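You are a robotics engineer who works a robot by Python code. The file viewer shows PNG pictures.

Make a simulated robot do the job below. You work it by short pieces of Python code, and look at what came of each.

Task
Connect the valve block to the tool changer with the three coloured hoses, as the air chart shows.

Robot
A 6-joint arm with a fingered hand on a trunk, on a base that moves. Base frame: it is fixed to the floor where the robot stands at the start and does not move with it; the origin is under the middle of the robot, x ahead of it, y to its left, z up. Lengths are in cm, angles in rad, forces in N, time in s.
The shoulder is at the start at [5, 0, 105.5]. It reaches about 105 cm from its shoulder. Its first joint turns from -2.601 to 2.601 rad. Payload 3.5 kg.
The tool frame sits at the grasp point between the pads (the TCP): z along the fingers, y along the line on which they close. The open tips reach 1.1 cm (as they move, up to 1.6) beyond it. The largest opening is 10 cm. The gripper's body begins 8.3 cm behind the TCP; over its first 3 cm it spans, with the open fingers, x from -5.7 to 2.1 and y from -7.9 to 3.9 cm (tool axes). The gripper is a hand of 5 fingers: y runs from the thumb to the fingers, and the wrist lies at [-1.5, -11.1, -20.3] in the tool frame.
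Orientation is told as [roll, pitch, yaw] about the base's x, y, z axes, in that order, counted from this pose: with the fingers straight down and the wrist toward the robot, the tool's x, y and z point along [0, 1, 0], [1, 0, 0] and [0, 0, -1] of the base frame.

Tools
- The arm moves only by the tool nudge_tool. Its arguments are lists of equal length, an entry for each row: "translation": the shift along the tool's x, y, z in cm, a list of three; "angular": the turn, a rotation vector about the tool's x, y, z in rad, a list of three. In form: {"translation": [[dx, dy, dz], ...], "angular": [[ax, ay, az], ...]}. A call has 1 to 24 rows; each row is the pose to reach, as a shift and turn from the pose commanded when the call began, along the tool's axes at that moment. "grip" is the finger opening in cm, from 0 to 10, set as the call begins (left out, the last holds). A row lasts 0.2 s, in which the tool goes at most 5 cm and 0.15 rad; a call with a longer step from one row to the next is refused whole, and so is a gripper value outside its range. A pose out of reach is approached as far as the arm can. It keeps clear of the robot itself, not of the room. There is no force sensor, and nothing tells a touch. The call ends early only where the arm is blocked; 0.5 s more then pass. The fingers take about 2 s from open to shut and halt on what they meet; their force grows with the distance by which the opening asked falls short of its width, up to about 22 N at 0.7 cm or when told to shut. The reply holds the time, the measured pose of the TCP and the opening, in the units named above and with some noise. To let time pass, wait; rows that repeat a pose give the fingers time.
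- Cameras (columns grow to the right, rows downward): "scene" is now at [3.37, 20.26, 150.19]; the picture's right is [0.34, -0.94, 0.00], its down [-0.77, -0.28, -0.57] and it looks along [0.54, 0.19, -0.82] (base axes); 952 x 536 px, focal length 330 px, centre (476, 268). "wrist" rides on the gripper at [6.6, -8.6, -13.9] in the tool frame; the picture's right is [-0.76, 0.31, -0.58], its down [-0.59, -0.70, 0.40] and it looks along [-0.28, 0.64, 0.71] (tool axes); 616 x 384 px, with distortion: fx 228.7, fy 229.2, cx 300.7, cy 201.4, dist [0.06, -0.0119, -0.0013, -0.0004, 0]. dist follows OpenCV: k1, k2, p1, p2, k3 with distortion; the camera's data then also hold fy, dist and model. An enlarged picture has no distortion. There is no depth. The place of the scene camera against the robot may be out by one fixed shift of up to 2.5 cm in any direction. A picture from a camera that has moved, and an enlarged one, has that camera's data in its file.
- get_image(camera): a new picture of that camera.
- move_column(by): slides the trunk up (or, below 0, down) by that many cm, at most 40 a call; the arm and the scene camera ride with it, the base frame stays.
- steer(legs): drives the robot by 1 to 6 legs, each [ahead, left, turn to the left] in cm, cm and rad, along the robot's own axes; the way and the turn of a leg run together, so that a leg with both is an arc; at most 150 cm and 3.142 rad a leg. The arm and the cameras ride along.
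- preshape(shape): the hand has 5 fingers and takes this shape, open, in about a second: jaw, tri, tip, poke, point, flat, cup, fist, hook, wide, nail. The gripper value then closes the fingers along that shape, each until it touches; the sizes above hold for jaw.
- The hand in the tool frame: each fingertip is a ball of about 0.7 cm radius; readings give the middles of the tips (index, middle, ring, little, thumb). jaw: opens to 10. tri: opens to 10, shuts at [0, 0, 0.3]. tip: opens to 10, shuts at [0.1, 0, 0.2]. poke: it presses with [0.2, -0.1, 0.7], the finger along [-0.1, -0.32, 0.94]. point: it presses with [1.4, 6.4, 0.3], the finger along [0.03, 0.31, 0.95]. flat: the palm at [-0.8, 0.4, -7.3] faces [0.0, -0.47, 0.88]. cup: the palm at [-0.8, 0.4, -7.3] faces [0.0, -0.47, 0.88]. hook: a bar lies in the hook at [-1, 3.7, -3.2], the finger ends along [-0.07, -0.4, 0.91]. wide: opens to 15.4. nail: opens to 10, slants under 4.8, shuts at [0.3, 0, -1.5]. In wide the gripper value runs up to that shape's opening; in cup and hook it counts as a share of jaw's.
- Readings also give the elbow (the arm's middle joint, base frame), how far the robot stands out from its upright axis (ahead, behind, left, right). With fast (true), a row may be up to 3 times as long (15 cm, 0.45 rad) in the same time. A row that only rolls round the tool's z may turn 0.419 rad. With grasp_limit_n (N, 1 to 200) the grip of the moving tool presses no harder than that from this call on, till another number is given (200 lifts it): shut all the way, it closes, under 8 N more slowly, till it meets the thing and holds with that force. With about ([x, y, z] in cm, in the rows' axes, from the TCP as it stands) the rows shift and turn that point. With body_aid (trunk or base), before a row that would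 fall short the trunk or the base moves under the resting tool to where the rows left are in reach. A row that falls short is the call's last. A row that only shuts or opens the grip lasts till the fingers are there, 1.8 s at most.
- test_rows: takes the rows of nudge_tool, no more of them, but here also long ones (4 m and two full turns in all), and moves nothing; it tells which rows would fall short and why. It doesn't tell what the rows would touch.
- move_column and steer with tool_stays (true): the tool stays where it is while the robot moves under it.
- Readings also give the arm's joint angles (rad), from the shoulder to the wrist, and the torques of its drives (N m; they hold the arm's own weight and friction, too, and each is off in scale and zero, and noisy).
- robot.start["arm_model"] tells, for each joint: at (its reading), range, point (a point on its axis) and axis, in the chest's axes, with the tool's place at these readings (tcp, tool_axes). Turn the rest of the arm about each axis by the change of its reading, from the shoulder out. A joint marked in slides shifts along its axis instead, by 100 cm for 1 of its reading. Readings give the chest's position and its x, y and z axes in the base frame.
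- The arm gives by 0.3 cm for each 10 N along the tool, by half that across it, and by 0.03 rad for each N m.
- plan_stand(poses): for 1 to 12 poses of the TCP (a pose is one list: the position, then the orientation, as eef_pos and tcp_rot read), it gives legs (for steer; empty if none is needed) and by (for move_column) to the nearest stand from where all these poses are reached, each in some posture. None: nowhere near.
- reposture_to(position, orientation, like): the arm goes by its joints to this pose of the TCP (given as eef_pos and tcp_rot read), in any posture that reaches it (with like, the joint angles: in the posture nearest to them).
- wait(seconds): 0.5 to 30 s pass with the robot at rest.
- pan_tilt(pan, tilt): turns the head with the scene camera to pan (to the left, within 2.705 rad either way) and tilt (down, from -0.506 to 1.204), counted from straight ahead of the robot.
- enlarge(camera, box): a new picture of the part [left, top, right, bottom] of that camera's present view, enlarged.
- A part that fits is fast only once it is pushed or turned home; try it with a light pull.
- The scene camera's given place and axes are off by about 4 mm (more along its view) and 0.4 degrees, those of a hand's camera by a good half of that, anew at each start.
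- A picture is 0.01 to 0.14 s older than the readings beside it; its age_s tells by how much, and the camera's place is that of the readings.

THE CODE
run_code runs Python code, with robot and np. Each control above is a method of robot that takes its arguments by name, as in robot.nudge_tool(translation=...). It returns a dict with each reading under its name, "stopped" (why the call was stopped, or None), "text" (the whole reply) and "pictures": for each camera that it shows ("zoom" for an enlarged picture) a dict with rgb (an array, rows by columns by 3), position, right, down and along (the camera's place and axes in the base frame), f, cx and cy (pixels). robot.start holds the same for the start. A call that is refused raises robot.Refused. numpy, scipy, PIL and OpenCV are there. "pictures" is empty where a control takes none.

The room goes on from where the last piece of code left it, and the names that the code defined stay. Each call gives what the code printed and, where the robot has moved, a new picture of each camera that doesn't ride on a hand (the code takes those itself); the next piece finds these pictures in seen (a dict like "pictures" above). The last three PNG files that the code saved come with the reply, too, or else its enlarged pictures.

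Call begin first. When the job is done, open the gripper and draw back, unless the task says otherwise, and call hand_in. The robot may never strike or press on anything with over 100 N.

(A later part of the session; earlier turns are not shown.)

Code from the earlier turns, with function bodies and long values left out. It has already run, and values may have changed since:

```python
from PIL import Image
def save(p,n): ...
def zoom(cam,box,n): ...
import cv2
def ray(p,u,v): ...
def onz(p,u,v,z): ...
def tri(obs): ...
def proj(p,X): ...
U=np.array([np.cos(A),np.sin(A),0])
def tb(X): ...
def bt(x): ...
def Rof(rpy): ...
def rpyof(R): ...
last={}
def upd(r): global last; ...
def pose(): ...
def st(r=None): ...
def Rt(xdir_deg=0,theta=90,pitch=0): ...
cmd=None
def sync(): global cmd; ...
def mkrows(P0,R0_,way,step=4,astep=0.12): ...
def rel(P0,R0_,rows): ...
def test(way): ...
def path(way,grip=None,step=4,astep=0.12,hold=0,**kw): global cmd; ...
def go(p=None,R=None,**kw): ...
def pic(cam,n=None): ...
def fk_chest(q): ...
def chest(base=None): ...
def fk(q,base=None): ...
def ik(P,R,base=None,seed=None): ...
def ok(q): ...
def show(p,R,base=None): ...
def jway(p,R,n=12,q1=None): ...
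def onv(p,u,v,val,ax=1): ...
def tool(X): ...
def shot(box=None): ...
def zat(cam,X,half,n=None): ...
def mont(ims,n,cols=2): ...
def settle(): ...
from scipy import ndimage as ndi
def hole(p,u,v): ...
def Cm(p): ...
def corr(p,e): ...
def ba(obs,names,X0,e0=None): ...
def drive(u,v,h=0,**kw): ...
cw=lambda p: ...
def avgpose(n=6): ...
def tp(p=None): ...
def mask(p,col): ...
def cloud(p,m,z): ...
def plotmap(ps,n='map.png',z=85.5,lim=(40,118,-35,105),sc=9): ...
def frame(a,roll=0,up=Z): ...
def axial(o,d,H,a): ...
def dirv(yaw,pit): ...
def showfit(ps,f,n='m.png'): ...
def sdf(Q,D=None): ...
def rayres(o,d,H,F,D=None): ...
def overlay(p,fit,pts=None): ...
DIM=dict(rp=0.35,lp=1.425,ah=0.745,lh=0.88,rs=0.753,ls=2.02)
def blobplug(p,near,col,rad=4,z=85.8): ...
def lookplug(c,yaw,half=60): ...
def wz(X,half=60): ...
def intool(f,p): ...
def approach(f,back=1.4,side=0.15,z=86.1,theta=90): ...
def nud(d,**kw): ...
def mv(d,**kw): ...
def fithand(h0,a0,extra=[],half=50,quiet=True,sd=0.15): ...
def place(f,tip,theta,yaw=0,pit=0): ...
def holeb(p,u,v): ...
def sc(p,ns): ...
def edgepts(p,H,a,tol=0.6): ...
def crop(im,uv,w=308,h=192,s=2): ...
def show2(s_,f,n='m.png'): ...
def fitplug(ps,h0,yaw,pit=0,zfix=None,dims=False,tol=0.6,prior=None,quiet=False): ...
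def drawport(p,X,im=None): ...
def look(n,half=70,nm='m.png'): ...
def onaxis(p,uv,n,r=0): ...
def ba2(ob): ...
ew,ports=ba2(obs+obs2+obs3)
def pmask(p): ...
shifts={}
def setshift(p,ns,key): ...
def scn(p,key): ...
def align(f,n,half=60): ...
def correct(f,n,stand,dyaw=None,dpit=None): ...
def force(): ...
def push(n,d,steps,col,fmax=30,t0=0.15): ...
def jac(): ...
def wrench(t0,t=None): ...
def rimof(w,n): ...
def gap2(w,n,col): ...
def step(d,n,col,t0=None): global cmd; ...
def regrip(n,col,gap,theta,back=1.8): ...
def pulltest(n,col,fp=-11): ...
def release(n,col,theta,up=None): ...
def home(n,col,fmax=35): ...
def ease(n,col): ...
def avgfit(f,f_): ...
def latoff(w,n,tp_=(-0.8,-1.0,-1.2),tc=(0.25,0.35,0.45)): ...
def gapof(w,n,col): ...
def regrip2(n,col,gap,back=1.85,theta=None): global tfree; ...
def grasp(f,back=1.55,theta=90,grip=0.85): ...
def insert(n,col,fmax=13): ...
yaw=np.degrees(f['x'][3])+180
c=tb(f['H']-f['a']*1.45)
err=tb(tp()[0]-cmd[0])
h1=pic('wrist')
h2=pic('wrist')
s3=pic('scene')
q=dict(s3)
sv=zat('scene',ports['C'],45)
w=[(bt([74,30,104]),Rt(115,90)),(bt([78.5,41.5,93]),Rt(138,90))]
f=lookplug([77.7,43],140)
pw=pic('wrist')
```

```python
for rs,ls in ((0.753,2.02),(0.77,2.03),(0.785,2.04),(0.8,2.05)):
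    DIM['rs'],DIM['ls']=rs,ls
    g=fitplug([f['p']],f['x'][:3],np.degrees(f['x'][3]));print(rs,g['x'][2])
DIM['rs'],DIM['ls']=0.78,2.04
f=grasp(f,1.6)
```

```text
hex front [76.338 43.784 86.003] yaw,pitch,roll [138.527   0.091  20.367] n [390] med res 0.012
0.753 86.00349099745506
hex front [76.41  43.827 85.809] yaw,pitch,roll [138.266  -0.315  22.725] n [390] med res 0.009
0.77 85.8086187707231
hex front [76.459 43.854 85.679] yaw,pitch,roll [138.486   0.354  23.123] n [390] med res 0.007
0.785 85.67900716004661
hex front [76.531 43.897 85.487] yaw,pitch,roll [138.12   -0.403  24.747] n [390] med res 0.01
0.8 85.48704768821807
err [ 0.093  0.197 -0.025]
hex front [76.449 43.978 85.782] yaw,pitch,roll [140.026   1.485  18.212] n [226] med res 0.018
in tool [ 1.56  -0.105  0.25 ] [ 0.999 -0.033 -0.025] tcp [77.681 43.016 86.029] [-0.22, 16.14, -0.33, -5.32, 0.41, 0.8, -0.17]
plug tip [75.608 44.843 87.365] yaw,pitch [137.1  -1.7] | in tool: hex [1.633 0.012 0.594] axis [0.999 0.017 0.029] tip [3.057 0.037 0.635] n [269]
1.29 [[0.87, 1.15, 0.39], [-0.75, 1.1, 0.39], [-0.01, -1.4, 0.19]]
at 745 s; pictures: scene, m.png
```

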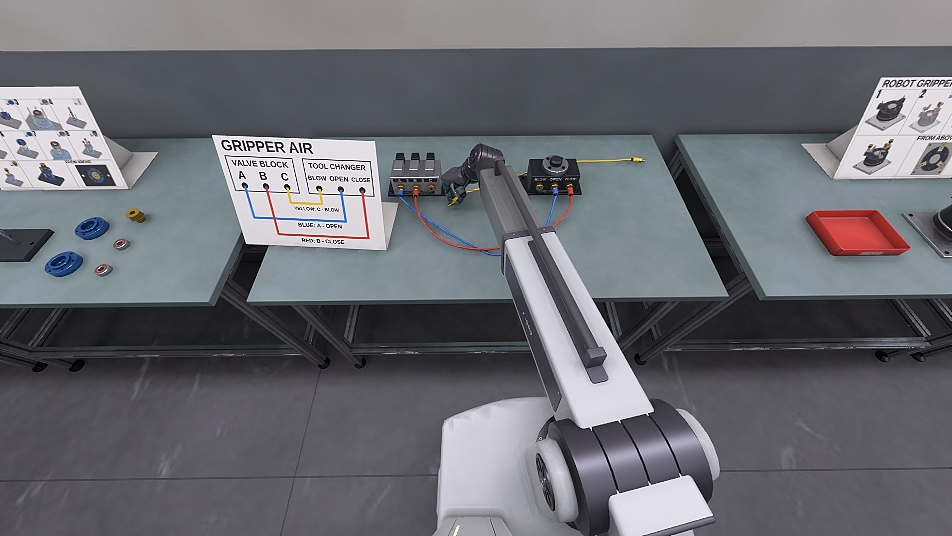

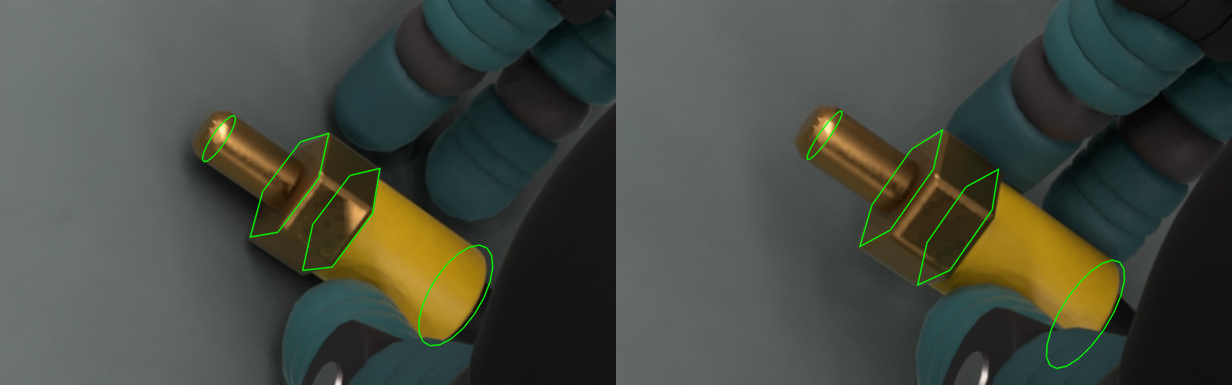

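```python
DIM['rs'],DIM['ls']=0.77,2.03
go(grip=0.5,hold=1)
path([(bt([74,43,95]),Rt(138,90)),(bt([58,50,97]),Rt(130,90))],step=1.5);settle();s4=pic('scene','z1.png')
f=fithand(f['h'],f['at'])
path([(bt([60,51,97]),Rt(80,85)),(bt([65,50,96.5]),Rt(35,65)),(bt([70,49,95]),Rt(5,52))],step=1.5,astep=0.1);settle();st()
f=fithand(f['h'],f['at']);mont([overlay(f['p'],f),pic('wrist')],'m.png')
```

```text
plug tip [55.959 52.418 96.36 ] yaw,pitch [129.7  -0.3] | in tool: hex [ 1.614 -0.106  0.557] axis [1.    0.013 0.002] tip [ 3.038 -0.088  0.561] n [257]
t 756.2 stopped None tcp(UVZ) [70.122 48.97  95.   ] x [0.996 0.086 0.006] z [-0.048  0.613 -0.789] gap 0.87 
  q [-0.382, 1.536, 0.0, 0.206, 0.016, -1.525, 1.857] base [-0.193 19.959] 0.329 chest z 120.29
plug tip [ 74.484  49.039 101.823] yaw,pitch [-3.5 34.1] | in tool: hex [ 3.304 -3.572 -4.929] axis [ 0.823 -0.247 -0.512] tip [ 4.477 -3.924 -5.659] n [305]
at 756 s; pictures: scene, z1.png, m.png
```

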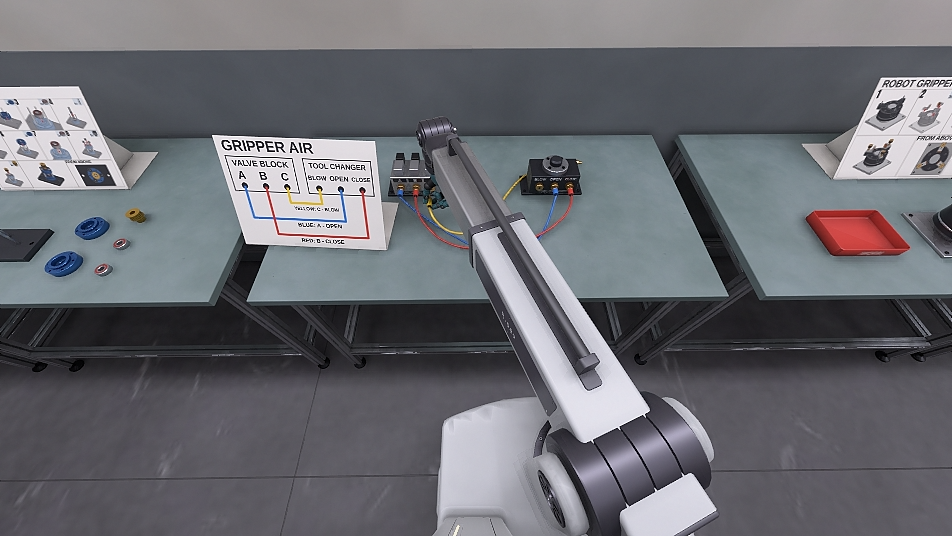

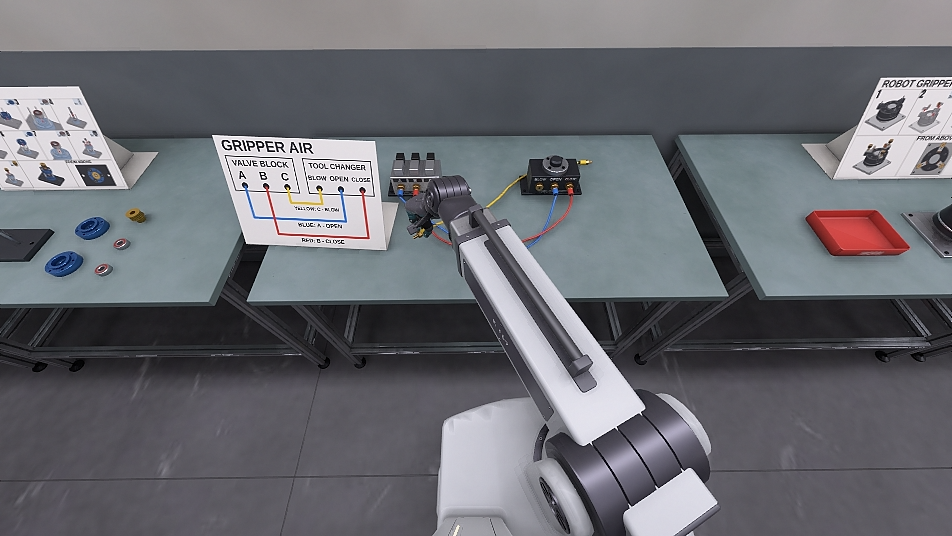

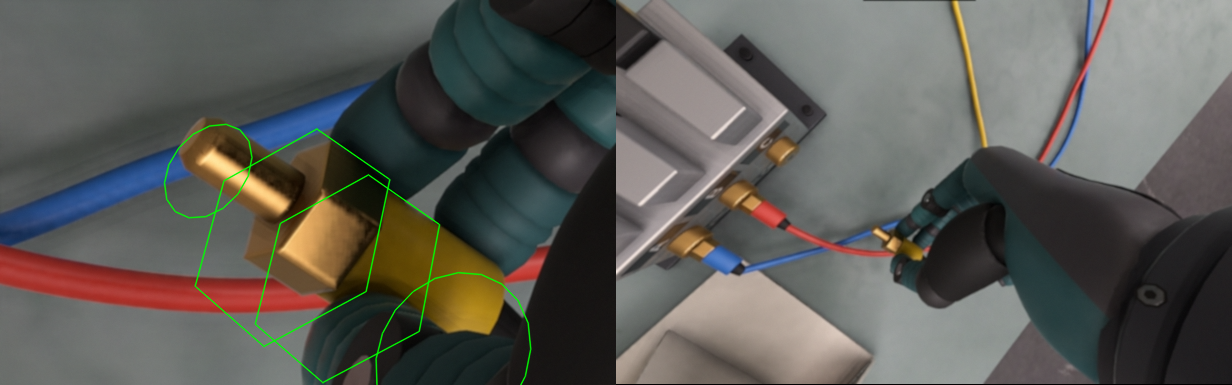

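```python
def pmask(p):
    im=cv2.GaussianBlur(p['rgb'].astype(np.float32),(0,0),0.8);R_,G_,B_=im[...,0],im[...,1],im[...,2]
    warm=(R_-B_>0.27*R_+3)&(R_>G_*1.02);red=ndi.binary_dilation(ndi.binary_opening((G_<0.45*R_)&(G_<1.3*B_+5)&(R_>60),iterations=2),iterations=4)
    m=ndi.binary_fill_holes(ndi.binary_closing(warm&~red,iterations=2))
    mx=im.max(2);mn=im.min(2);bg=(mx-mn<0.28*mx)&(mx>42)&((G_>=R_-2)|(mx>100))
    return m,bg
f=dict(h=np.array([1.61,-0.1,0.5]),at=np.array([1,0.01,0.]))
PP=tb(ports['C']);p_,R_=place(f,PP+[-2.2,0,0],50,yaw=-0.2)
path([(bt(p_+[-1.5,-0.5,1.5]),R_),(bt(p_),R_)],step=1.5);settle()
f=align(f,'C');f_=fithand(f['h'],f['at']);print(tb(f_['tip']-ports['C']),last['fingertips'])
```

```text
plug tip [78.982 50.064 89.507] yaw,pitch [-2.9 -2.4] | in tool: hex [ 1.704 -0.154  0.41 ] axis [ 0.998  0.067 -0.001] tip [ 3.126 -0.059  0.409] n [223, 99]
tip - port [-2.021 -0.107  0.008]
plug tip [78.932 50.117 89.289] yaw,pitch [-1.7 -2.4] | in tool: hex [ 1.653 -0.032  0.591] axis [0.999 0.051 0.013] tip [3.076 0.04  0.61 ] n [261]
[-2.071 -0.054 -0.21 ] [[0.85, 1.07, 0.25], [-0.94, 1.12, 0.39], [-2.28, -1.9, -5.5], [-3.28, -1.65, -6.28], [0.13, -1.43, 0.22]]
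at 759 s; pictures: scene, m.png
```

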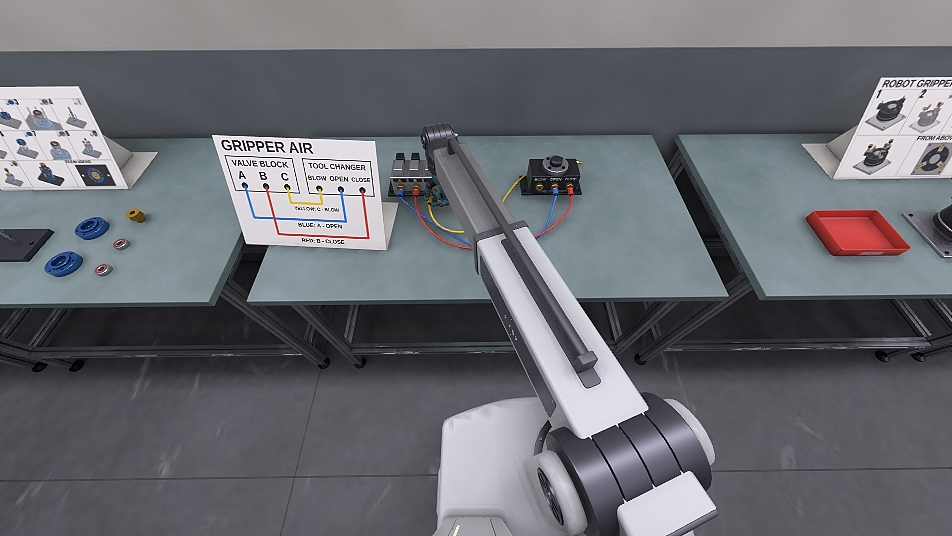

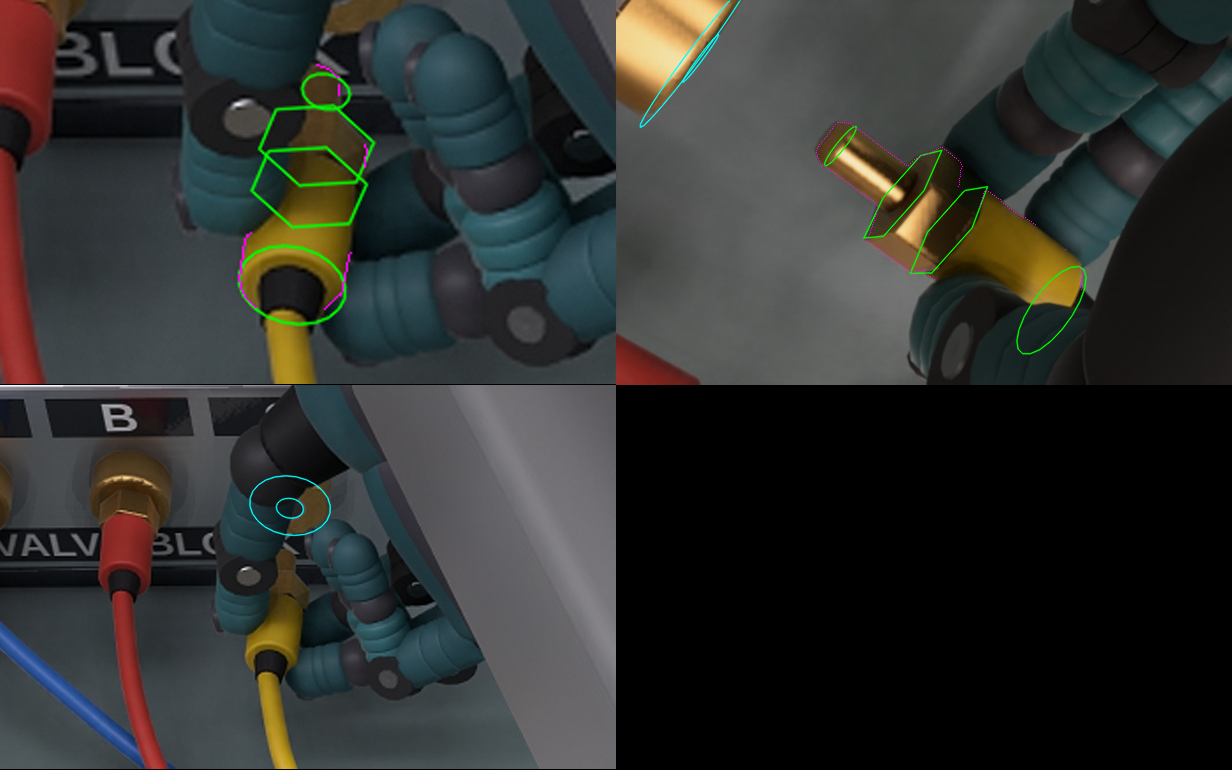

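```python
g=avgfit(f,f_);correct(g,'C',0.45)
w,s=look('C',nm='z1.png');lo=latoff(w,'C');print(lo,gapof(w,'C','yellow'))
```

```text
tcp [77.448 49.682 89.781] cmd [77.367 49.758 89.798] tq [-0.51, 18.49, -0.73, -3.34, 0.07, 0.09, -0.15] [[0.86, 1.09, 0.24], [-0.88, 1.08, 0.35], [0.03, -1.42, 0.31]]
pin [[0.15, 0.71], [0.13, 0.7], [0.12, 0.7]] collar [[-0.07, 2.34], [-0.07, 2.35], [-0.07, 2.35]] sd [0.   0.99 0.15]
0.20500000000000018 [1.22  nan  nan]
at 761 s; pictures: scene, z1.png
```

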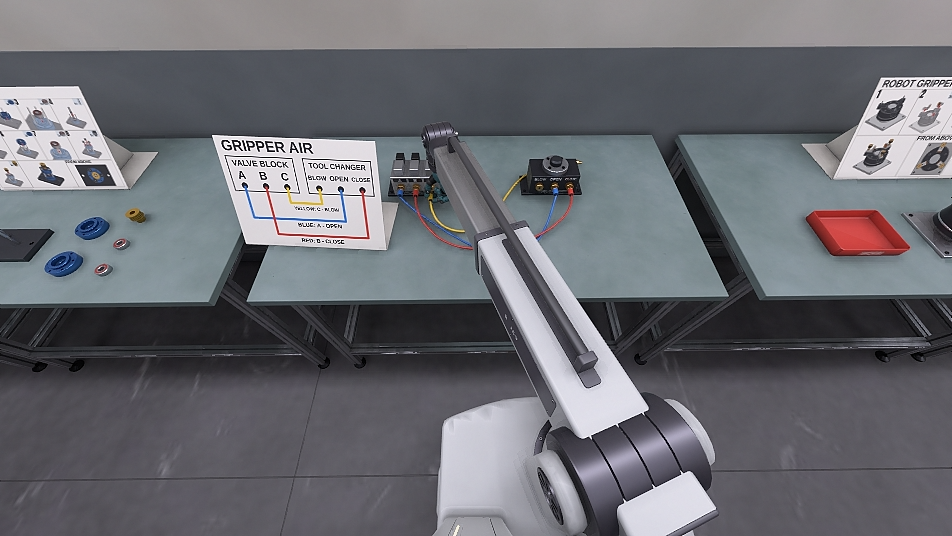

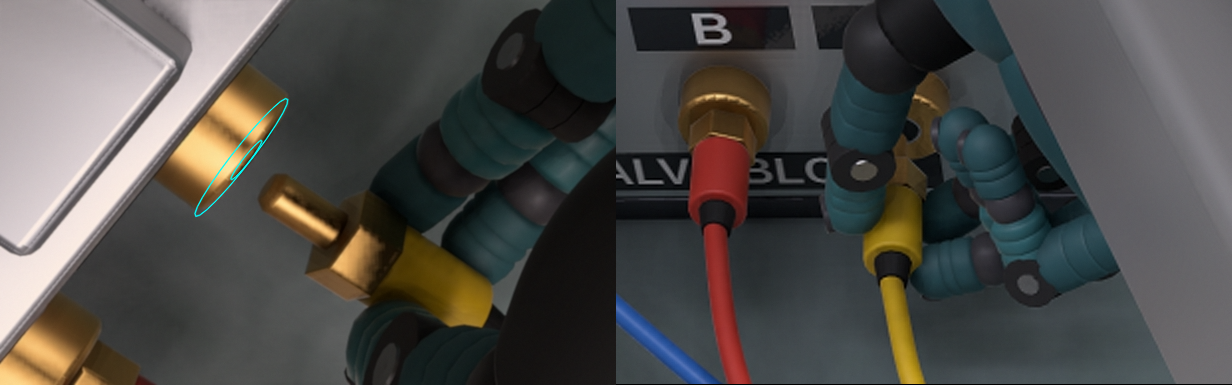

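```python
X=ports['C'];c=np.array(w['position'])-X;c-=U*(c@U);c/=np.linalg.norm(c)
im=cv2.GaussianBlur(w['rgb'].astype(np.float32),(0,0),0.8)
for t in np.arange(-4.4,-1.9,0.15):
    u,v=proj(w,X+U*t+0.78*c)-.5;px=im[int(round(v)),int(round(u))];print(round(t,2),px.round(),(px[1]/px[0]).round(2),(px[2]/px[0]).round(2),((px[1]-px[2])/(px[0]-px[2]+1e-3)).round(2))
```

```text
-4.4 [153. 117.  39.] 0.77 0.26 0.69
-4.25 [135. 103.  34.] 0.76 0.25 0.68
-4.1 [103.  77.  16.] 0.75 0.16 0.71
-3.95 [86. 63.  3.] 0.73 0.04 0.72
-3.8 [75. 55.  2.] 0.74 0.03 0.73
-3.65 [70. 51.  1.] 0.72 0.02 0.71
-3.5 [67. 49.  1.] 0.73 0.01 0.73
-3.35 [71. 52.  2.] 0.73 0.03 0.72
-3.2 [76. 56.  3.] 0.74 0.04 0.73
-3.05 [76. 55.  3.] 0.73 0.04 0.72
-2.9 [61. 45.  7.] 0.73 0.11 0.7
-2.75 [25. 17.  4.] 0.67 0.18 0.6
-2.6 [51. 36. 16.] 0.7 0.32 0.56
-2.45 [112.  80.  43.] 0.72 0.38 0.55
-2.3 [164. 120.  65.] 0.73 0.4 0.55
-2.15 [212. 157.  89.] 0.74 0.42 0.55
-2.0 [70. 47. 18.] 0.67 0.26 0.55
at 761 s; pictures: none, as the robot has not moved
```

```python
def gapof(w,n,col):
    X=ports[n];c=np.array(w['position'])-X;c-=U*(c@U);c/=np.linalg.norm(c);sd=np.cross(U,c)
    ts=np.arange(-3.5,-0.5,0.01);out=[];im=cv2.GaussianBlur(w['rgb'].astype(np.float32),(0,0),0.8)
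    for ang in (-0.3,0,0.3):
        uv=np.array([proj(w,X+U*t+0.78*(c*np.cos(ang)+sd*np.sin(ang))) for t in ts])-.5
        v=np.stack([ndi.map_coordinates(im[...,k],[uv[:,1],uv[:,0]],order=1) for k in range(3)],1)+1
        m={'blue':v[:,2]>v[:,0]*1.2,'red':(v[:,1]<v[:,0]*0.48),'yellow':((v[:,1]-v[:,2])>0.645*(v[:,0]-v[:,2]))&(v[:,0]-v[:,2]>22)&(v[:,2]<0.33*v[:,0])}[col]
        k=np.nonzero(ndi.binary_opening(m,iterations=15))[0]
        out.append(-ts[k.max()]-0.88 if len(k) else np.nan)
    return np.array(out)
print(gapof(w,'C','yellow'))
mv([0.15,-0.19,0]);settle();w=wz(ports['C']-U*1.0,70);lo=latoff(w,'C',tp_=(-0.8,-1,-1.2));print(lo)
if abs(lo)<0.2:
    mv([0,-lo*0.7,0]);settle();tfree=last['joint torques']
    good,ims=insert('C','yellow',11)
```

```text
[2.   1.98 1.98]
pin [[-0.11, 0.7], [-0.11, 0.7], [-0.11, 0.7]] collar [[0.05, 2.35], [0.05, 2.35], [0.05, 2.35]] sd [0.   0.99 0.16]
-0.15500000000000014
[0.2, -0.0, 0] tcp [77.78 49.75 89.76] gap 1.58 W [-0.7  0.4  0.2 -0.  -0.1 -0.1] tips x [ 0.9 -0.9  0. ]
[0.2, -0.0, 0] tcp [78.   49.75 89.71] gap 1.39 W [-0.4  0.3 -0.1 -0.  -0.  -0.1] tips x [ 0.9  -0.89 -0.02]
[0.2, -0.0, 0] tcp [78.11 49.67 89.81] gap 1.43 W [ 2.9  0.1 -0.3 -0.  -0.1  0. ] tips x [ 0.77 -0.96 -0.08]
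[0.2, -0.0, 0] tcp [78.15 49.58 89.83] gap 1.46 W [ 7.7  1.8  0.5 -0.  -0.3  0.1] tips x [ 0.77 -0.88 -0.08]
MISS
[-0.6, 0, 0] tcp [77.73 49.67 89.8 ] gap 1.68 W [-0.4  0.2  0.4 -0.  -0.1 -0.1] tips x [ 0.9  -0.88  0.05]
at 769 s; pictures: scene, m.png
```

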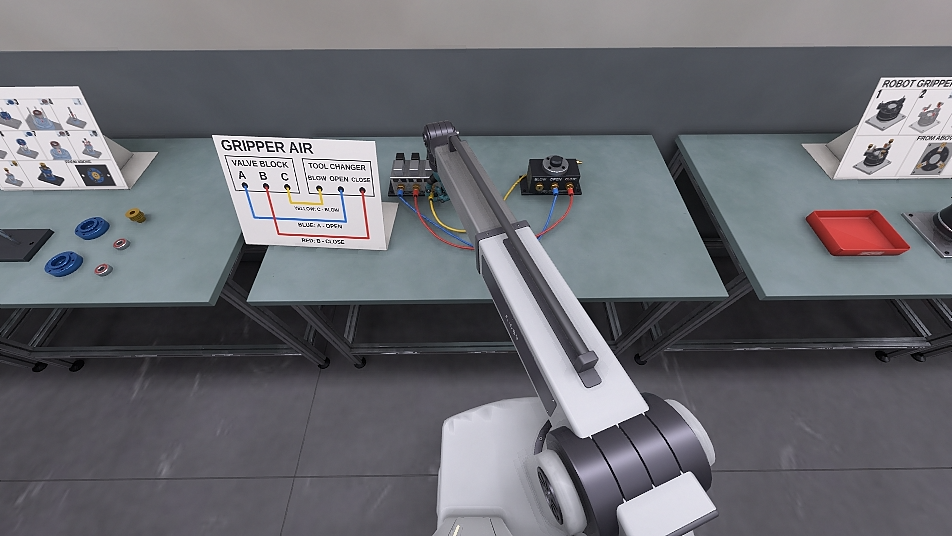

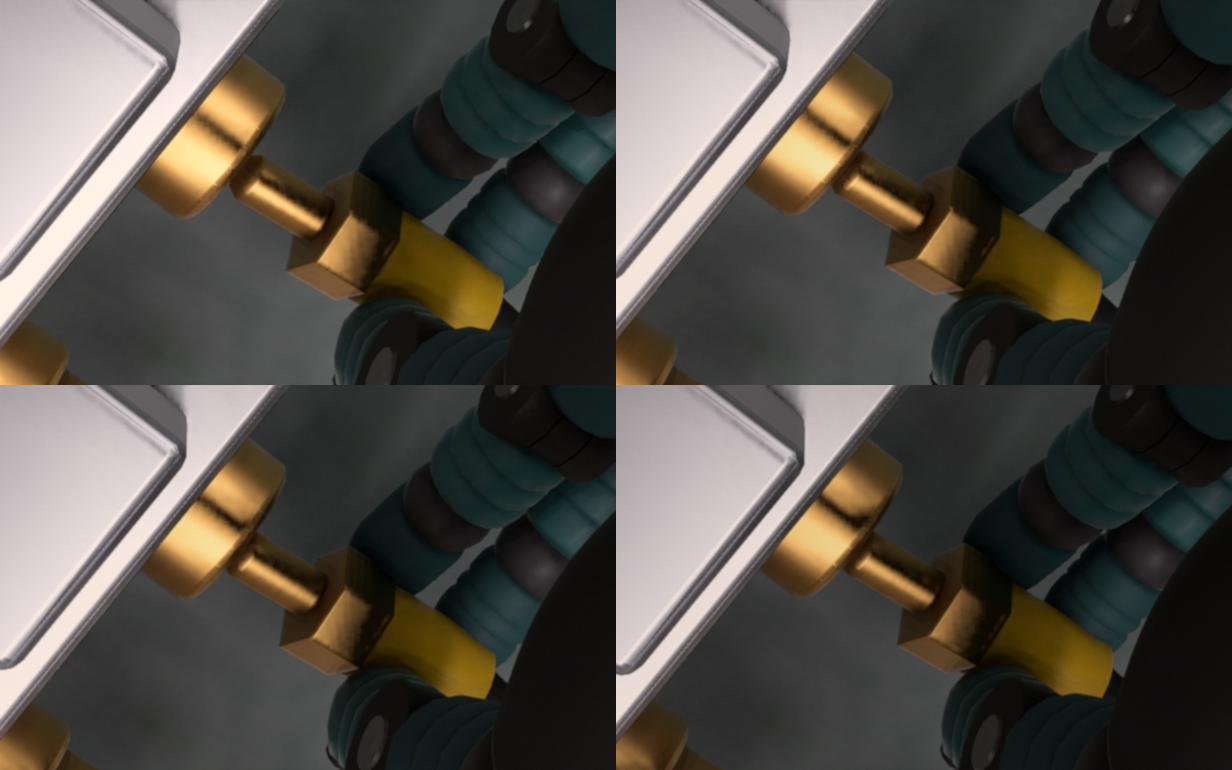

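```python
for w in ims: print(latoff(w,'C',tp_=(-0.6,-0.8,-1.0)))
w=wz(ports['C']-U*1.0,60);print(latoff(w,'C'),gapof(w,'C','yellow'),rimof(w,'C'))
s=scn(zat('scene',ports['C']-U*1.5,25),'V');im=np.clip((s['rgb']/255.)**0.7*255,0,255).astype(np.uint8)
im=drawport(s,ports['C'],im)
g0_=np.nanmean(gapof(w,'C','yellow'))+np.nanmean(rimof(w,'C'))-0.07
im=overlay(dict(s,rgb=im),dict(H=ports['C']-U*g0_,a=U,x=np.zeros(6)));Image.fromarray(im).save('z1.png');save(s,'z2.png')
```

```text
pin [[0.15, 0.7], [0.13, 0.7], [0.11, 0.7]] collar [[0.03, 2.35], [0.03, 2.35], [0.03, 2.35]] sd [-0.    0.99  0.15]
0.1050000000000001
pin [[0.18, 0.7], [0.16, 0.7], [0.15, 0.7]] collar [[0.03, 2.34], [0.03, 2.34], [0.03, 2.34]] sd [-0.    0.99  0.15]
0.13
pin [[0.05, 0.7], [0.03, 0.7], [0.02, 0.71]] collar [[-0.05, 2.35], [-0.05, 2.35], [-0.06, 2.34]] sd [-0.    0.99  0.15]
0.08500000000000008
pin [[0.01, 0.71], [-0.01, 0.71], [-0.04, 0.7]] collar [[-0.11, 2.35], [-0.11, 2.35], [-0.11, 2.35]] sd [0.   0.99 0.16]
0.10000000000000009
pin [[0.05, 0.7], [0.04, 0.7], [0.03, 0.71]] collar [[0.02, 2.35], [0.02, 2.35], [0.02, 2.35]] sd [-0.    0.99  0.16]
0.025000000000000022 [ nan 1.68 1.69] [0.06 0.07]
at 769 s; pictures: z1.png, z2.png
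```

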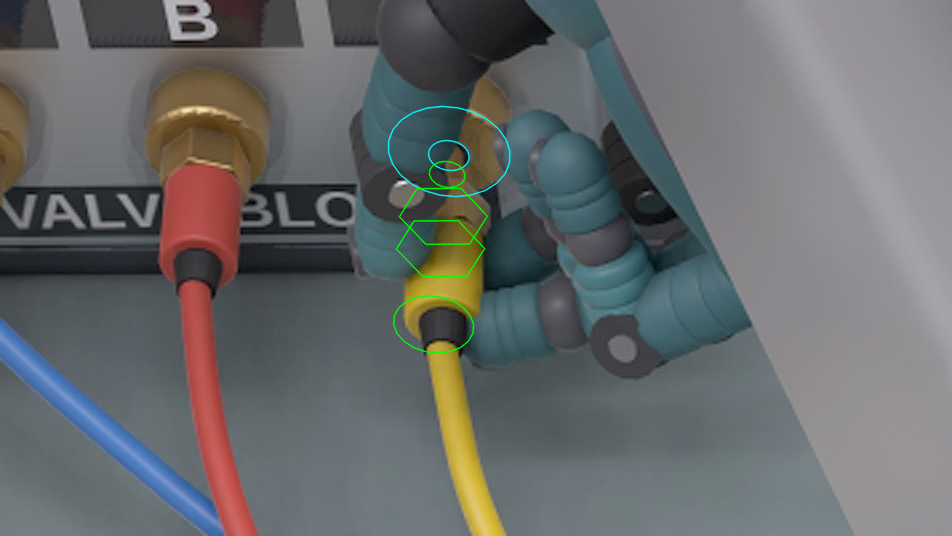

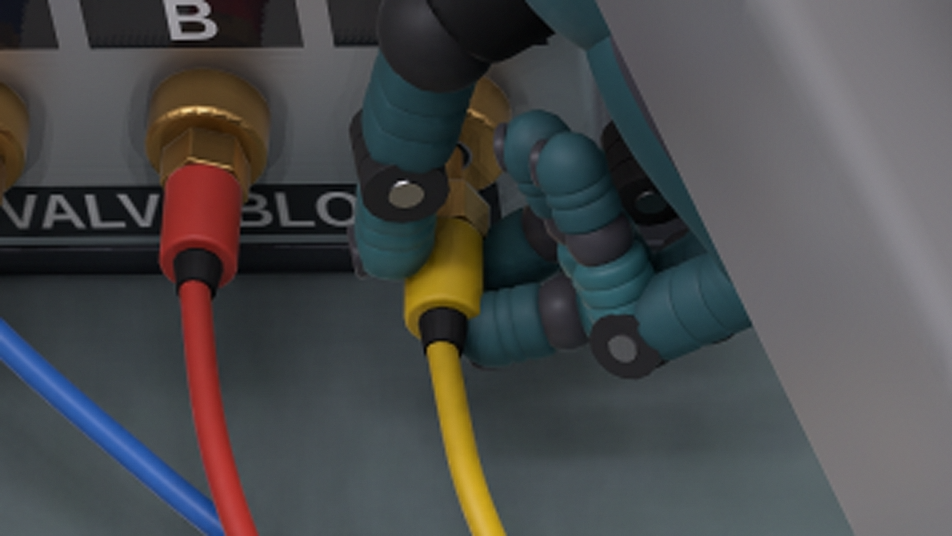

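```python
mv([0,-0.02,-0.24]);settle();tfree=last['joint torques']
good,ims=insert('C','yellow',11)
```

```text
[0.2, -0.0, 0] tcp [77.89 49.73 89.46] gap 1.42 W [-0.2  0.  -0.5 -0.  -0.   0. ] tips x [ 0.9  -0.79 -0.02]
[0.2, -0.0, 0] tcp [78.14 49.68 89.56] gap 1.21 W [ 0.2  0.3  0.8 -0.  -0.   0. ] tips x [ 0.9  -0.88 -0.01]
[0.2, -0.0, 0] tcp [78.3  49.69 89.58] gap 1.06 W [ 1.8  1.6  0.6  0.  -0.1  0. ] tips x [ 0.89 -0.89  0.03]
[0.2, -0.02, 0] tcp [78.44 49.7  89.6 ] gap 0.95 W [ 5.1  2.1  0.8  0.  -0.2  0. ] tips x [ 0.89 -0.87  0.01]
[0.2, -0.03, 0] tcp [78.57 49.71 89.64] gap 0.91 W [ 6.9  2.4  0.6  0.  -0.1  0.1] tips x [ 0.96 -0.87  0.01]
[0.2, -0.03, 0] tcp [78.71 49.53 89.55] gap 0.80 W [ 7.1  2.2  0.1  0.  -0.2  0.1] tips x [ 0.96 -0.87  0.01]
[0.2, -0.03, 0] tcp [78.97 49.57 89.46] gap 0.54 W [ 8.3  1.4 -0.8 -0.  -0.3  0. ] tips x [ 0.95 -0.94 -0.15]
[0.2, -0.02, 0] tcp [79.13 49.55 89.64] gap 0.82 W [ 9.5  0.8 -1.4 -0.  -0.3  0.1] tips x [ 0.95 -0.88 -0.15]
[0.2, -0.01, 0] tcp [79.21 49.55 89.59] gap 0.74 W [10.6  1.5 -0.9  0.  -0.3  0.1] tips x [ 0.95 -0.88  0.  ]
[0.2, -0.02, 0] tcp [79.44 49.64 89.74] gap 0.68 W [11.6  2.7 -1.7 -0.  -0.4  0. ] tips x [ 0.81 -0.99  0.  ]
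at 781 s; pictures: scene, m.png
```

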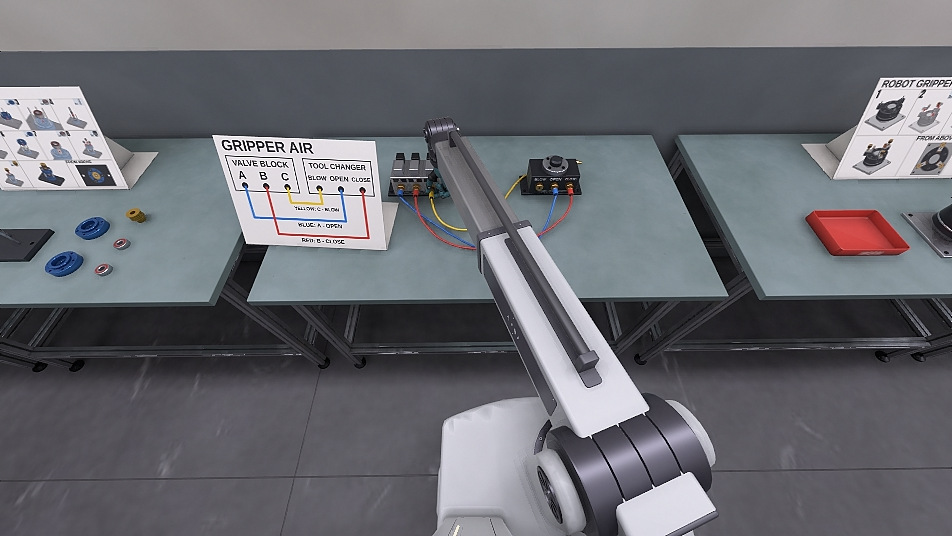

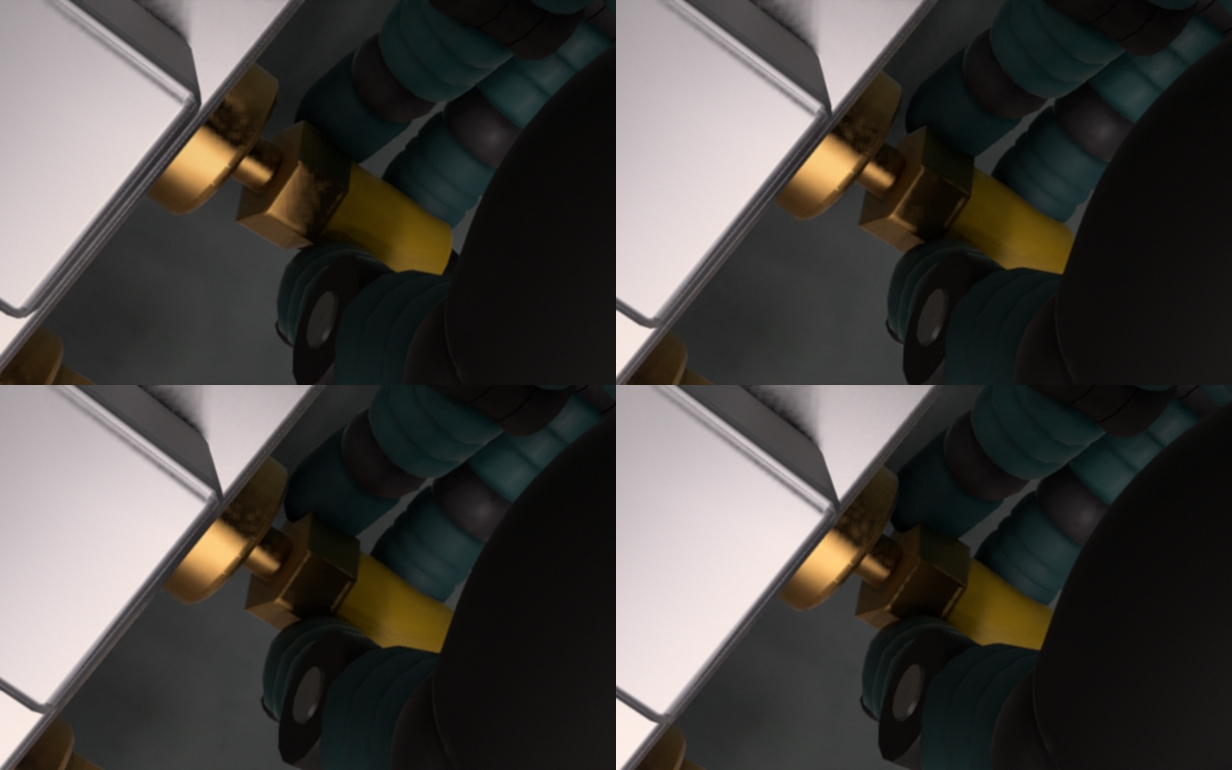

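```python
regrip2('C','yellow',0.72,theta=50,back=1.9)
ims=home('C','yellow',33)
good,ims=pulltest('C','yellow',-10);print(good)
mont(ims[-2:],'m.png')
```

```text
[-0.33, -0.03, 0.02] tcp [79.41 49.47 89.68] gap 0.63 W [ 3.  -1.1 -0.1 -0.  -0.1 -0. ] tips x [ 0.95 -0.87  0.09]
gap 0.6700000000000416 hex in tool [ 0.919 -0.389  0.545]
hex in tool [ 1.847 -0.131  0.333] [0.69 0.68 0.68]
[0.3, 0.01, -0.0] tcp [78.6  49.9  89.58] gap 0.67 W [ 5.1  1.5  0.1  0.  -0.1  0. ] tips x [ 0.77 -0.71 -0.13]
[0.3, -0.02, -0.0] tcp [78.65 49.84 89.5 ] gap 0.68 W [10.7  2.5 -1.   0.  -0.2  0. ] tips x [ 0.69 -0.71 -0.13]
[0.3, -0.03, 0.01] tcp [78.93 49.79 89.54] gap 0.55 W [17.3  4.  -2.2  0.  -0.4  0.1] tips x [ 0.69 -0.71 -0.3 ]
[0.17, -0.05, 0.03] tcp [78.9  49.78 89.62] gap 0.63 W [20.7  4.4 -2.  -0.  -0.6  0.2] tips x [ 0.86 -0.71 -0.19]
[0.17, -0.05, 0.02] tcp [79.15 49.77 89.69] gap 0.70 W [16.3  1.2 -1.1 -0.  -0.5  0.2] tips x [ 0.86 -0.81 -0.53]
[0.17, -0.01, 0.01] tcp [79.2  49.77 89.67] gap 0.67 W [18.5  1.8 -2.9 -0.  -0.6  0.1] tips x [ 0.86 -0.77 -0.62]
[0.17, -0.02, 0.03] tcp [79.51 49.79 89.72] gap 0.58 W [17.9  1.5 -1.1 -0.  -0.6  0.2] tips x [ 0.86 -0.84 -0.68]
[0.17, -0.02, 0.01] tcp [79.69 49.85 89.78] gap 0.50 W [21.2  2.6 -1.3 -0.  -0.6  0.2] tips x [ 0.86 -0.84 -0.66]
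[0.17, -0.03, 0.02] tcp [79.7  49.86 89.61] gap 0.57 W [19.3  2.2 -1.3 -0.  -0.6  0.2] tips x [ 0.86 -0.84 -0.77]
[0.17, -0.03, 0.02] tcp [79.69 49.89 89.62] gap 0.70 W [20.6  1.4 -1.1 -0.  -0.7  0.2] tips x [ 0.86 -0.77 -0.91]
[0.17, -0.02, 0.01] tcp [80.   49.86 89.63] gap 0.54 W [22.5  1.2 -2.  -0.  -0.7  0.3] tips x [ 0.86 -0.77 -1.04]
[0.17, -0.01, 0.02] tcp [80.13 49.78 89.58] gap 0.46 W [25.6  1.6 -2.3 -0.  -0.9  0.3] tips x [ 0.72 -0.77 -1.04]
[0.17, -0.02, 0.03] tcp [80.12 49.94 89.78] gap 0.66 W [29.7  2.7 -0.6 -0.  -1.   0.4] tips x [ 0.72 -0.77 -1.04]
[0.17, -0.03, 0.01] tcp [80.26 49.88 89.7 ] gap 0.48 W [34.3  3.5 -3.  -0.  -1.1  0.4] tips x [ 0.72 -0.77 -1.04]
[0, 0.08, 0] tcp [80.26 49.88 89.7 ] gap 0.48 W [34.6  3.4 -3.5 -0.  -1.1  0.4] tips x [ 0.72 -0.77 -1.04]
[0, 0, 0.1] tcp [80.28 49.87 89.72] gap 0.49 W [35.6  4.  -1.8 -0.  -1.2  0.4] tips x [ 0.72 -0.77 -1.04]
[0, -0.16, 0] tcp [80.34 49.89 89.83] gap 0.48 W [35.7  2.8 -1.9 -0.1 -1.2  0.4] tips x [ 0.72 -0.77 -1.04]
[0, 0, -0.2] tcp [80.24 49.77 89.69] gap 0.61 W [34.2  1.5 -3.8 -0.  -1.1  0.4] tips x [ 0.67 -0.77 -1.04]
[0, 0.08, 0.1] tcp [80.23 49.79 89.72] gap 0.63 W [32.9  2.7 -1.2 -0.  -1.1  0.4] tips x [ 0.67 -0.77 -1.04]
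[-0.3, 0, 0] tcp [80.23 49.82 89.63] gap 0.53 W [25.4  1.1 -1.8 -0.  -0.8  0.3] tips x [ 0.67 -0.77 -1.04]
False
at 809 s; pictures: scene, z1.png, m.png
```

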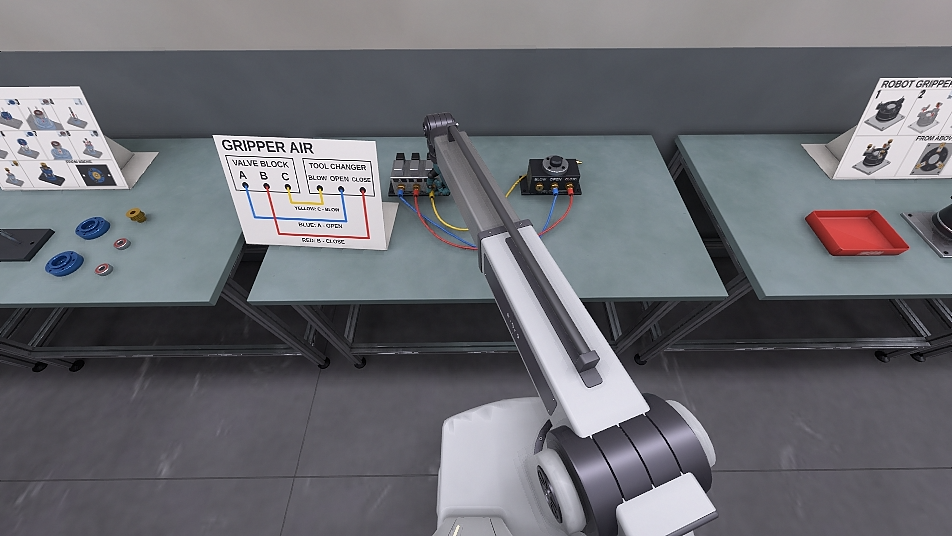

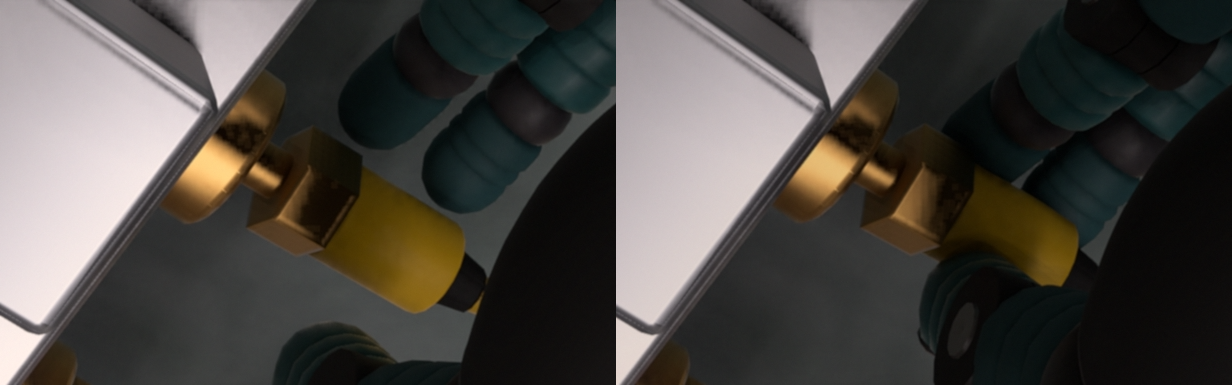

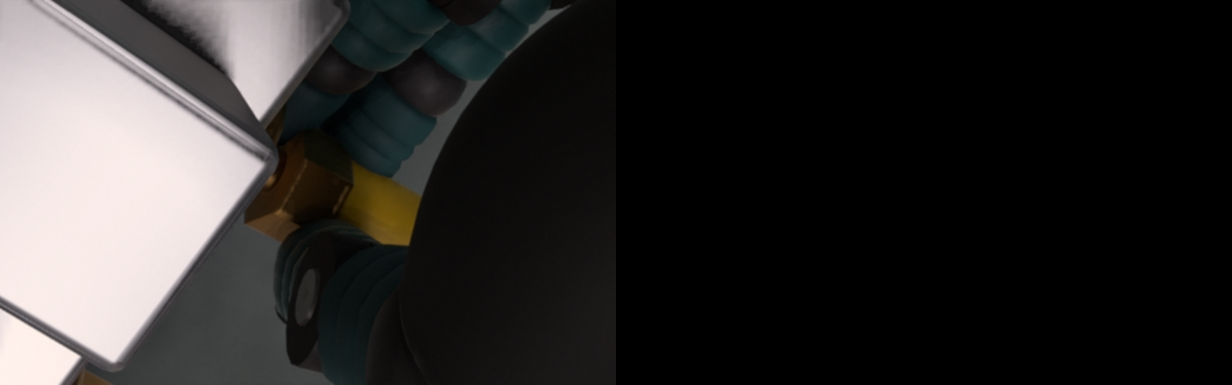

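```python
regrip2('C','yellow',0.55,theta=50,back=2.25)
print(last['fingertips'],wrench(tfree))
```

```text
[-0.4, -0.01, 0.02] tcp [80.23 49.95 89.74] gap 0.49 W [12.2 -0.7 -0.4 -0.  -0.6  0.1] tips x [ 0.77 -0.77 -0.97]
[-0.35, 0.01, 0.0] tcp [79.96 49.72 89.78] gap 0.72 W [ 3.9 -2.6  0.4 -0.  -0.2 -0. ] tips x [ 0.77 -0.77 -0.79]
[-0.11, 0.03, -0.0] tcp [79.95 49.72 89.78] gap 0.74 W [ 1.9 -3.2  1.6 -0.  -0.1 -0. ] tips x [ 0.77 -0.77 -0.79]
gap 0.43666666666671317 hex in tool [ 0.307 -0.106  0.515]
hex in tool [ 2.526 -0.292  0.45 ] [0.63 0.61 0.61]
[[0.9, 1.21, 0.3], [-0.99, 0.89, 0.41], [-2.24, -1.99, -5.28], [-3.2, -1.66, -6.17], [0.13, -1.24, 0.13]] [-1.309 -1.93   0.769 -0.009  0.018 -0.038]
at 818 s; pictures: scene, z1.png
```

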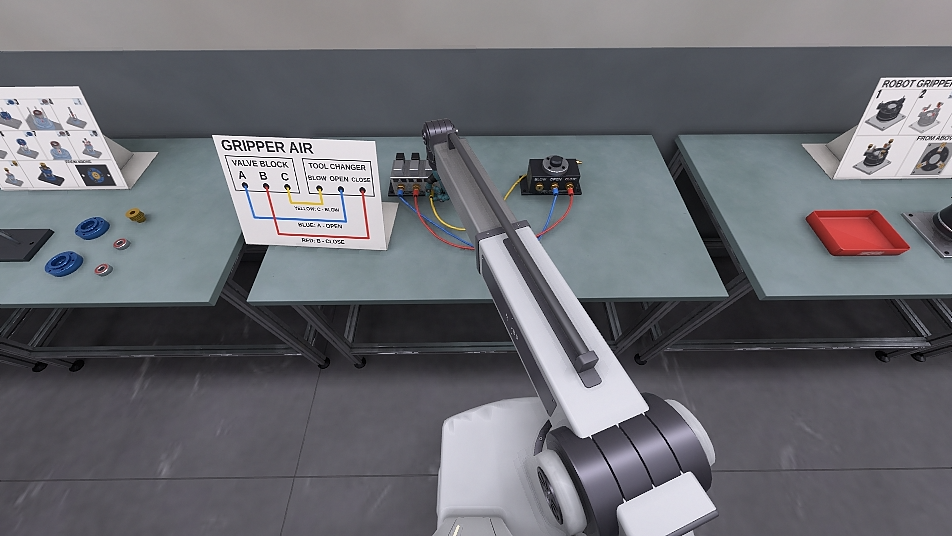

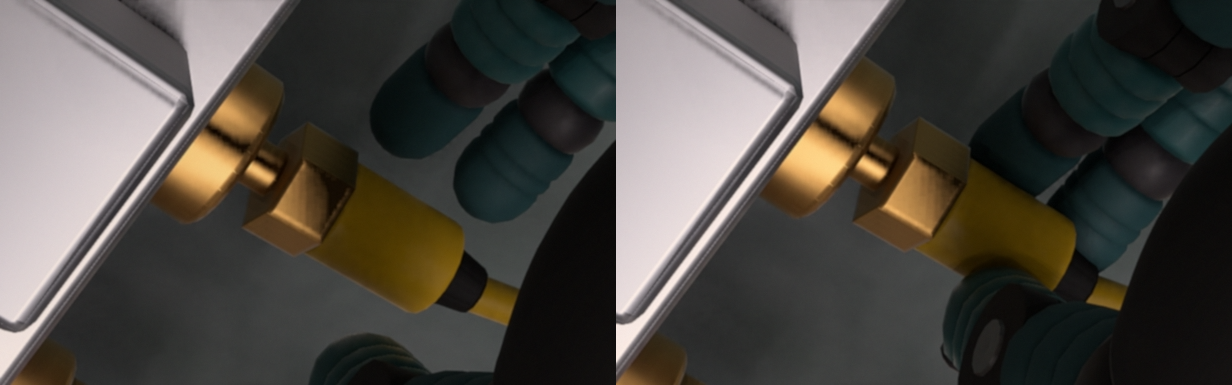

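```python
ims=[];F=wrench(tfree)
for i in range(11):
    ims.append(step([0.3 if F[0]<14 else 0.17,round(float(np.clip(-F[1]*0.012,-.05,.05)),2),round(float(np.clip(-F[2]*0.012,-.05,.05)),2)],'C','yellow'));F=ims[-1]['W']
    if F[0]>34: break
mont(ims[-4:],'m.png')
```

```text
[0.3, 0.02, -0.01] tcp [78.17 49.76 89.71] gap 0.52 W [ 6.3  0.1 -0.1  0.  -0.2  0. ] tips x [ 0.81 -0.91 -0.03]
[0.3, -0.0, 0.0] tcp [78.27 49.83 89.65] gap 0.53 W [15.2  2.6 -0.9 -0.  -0.4  0.1] tips x [ 0.72 -0.91 -0.1 ]
[0.17, -0.03, 0.01] tcp [78.25 49.79 89.75] gap 0.65 W [18.6  2.9 -0.9  0.  -0.5  0.1] tips x [ 0.72 -0.91 -0.1 ]
[0.17, -0.03, 0.01] tcp [78.36 49.75 89.64] gap 0.50 W [20.7  2.9 -1.4 -0.  -0.5  0.2] tips x [ 0.72 -0.91 -0.1 ]
[0.17, -0.03, 0.02] tcp [78.51 49.65 89.74] gap 0.44 W [20.   1.5 -0.8 -0.  -0.6  0.2] tips x [ 0.72 -0.91 -0.13]
[0.17, -0.02, 0.01] tcp [78.84 49.73 89.67] gap 0.04 W [17.5  1.9 -0.9 -0.  -0.7  0.1] tips x [ 0.72 -0.91 -0.13]
[0.17, -0.02, 0.01] tcp [78.78 49.72 89.74] gap 0.18 W [23.8  3.1 -1.2 -0.  -0.7  0.3] tips x [ 0.72 -0.91 -0.13]
[0.17, -0.04, 0.01] tcp [78.9  49.75 89.66] gap 0.03 W [28.1  3.3 -2.2 -0.  -0.8  0.2] tips x [ 0.72 -0.91 -0.13]
[0.17, -0.04, 0.03] tcp [78.87 49.72 89.74] gap 0.15 W [34.   4.4 -3.4 -0.  -1.1  0.3] tips x [ 0.72 -0.91 -0.13]
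at 827 s; pictures: scene, m.png
```

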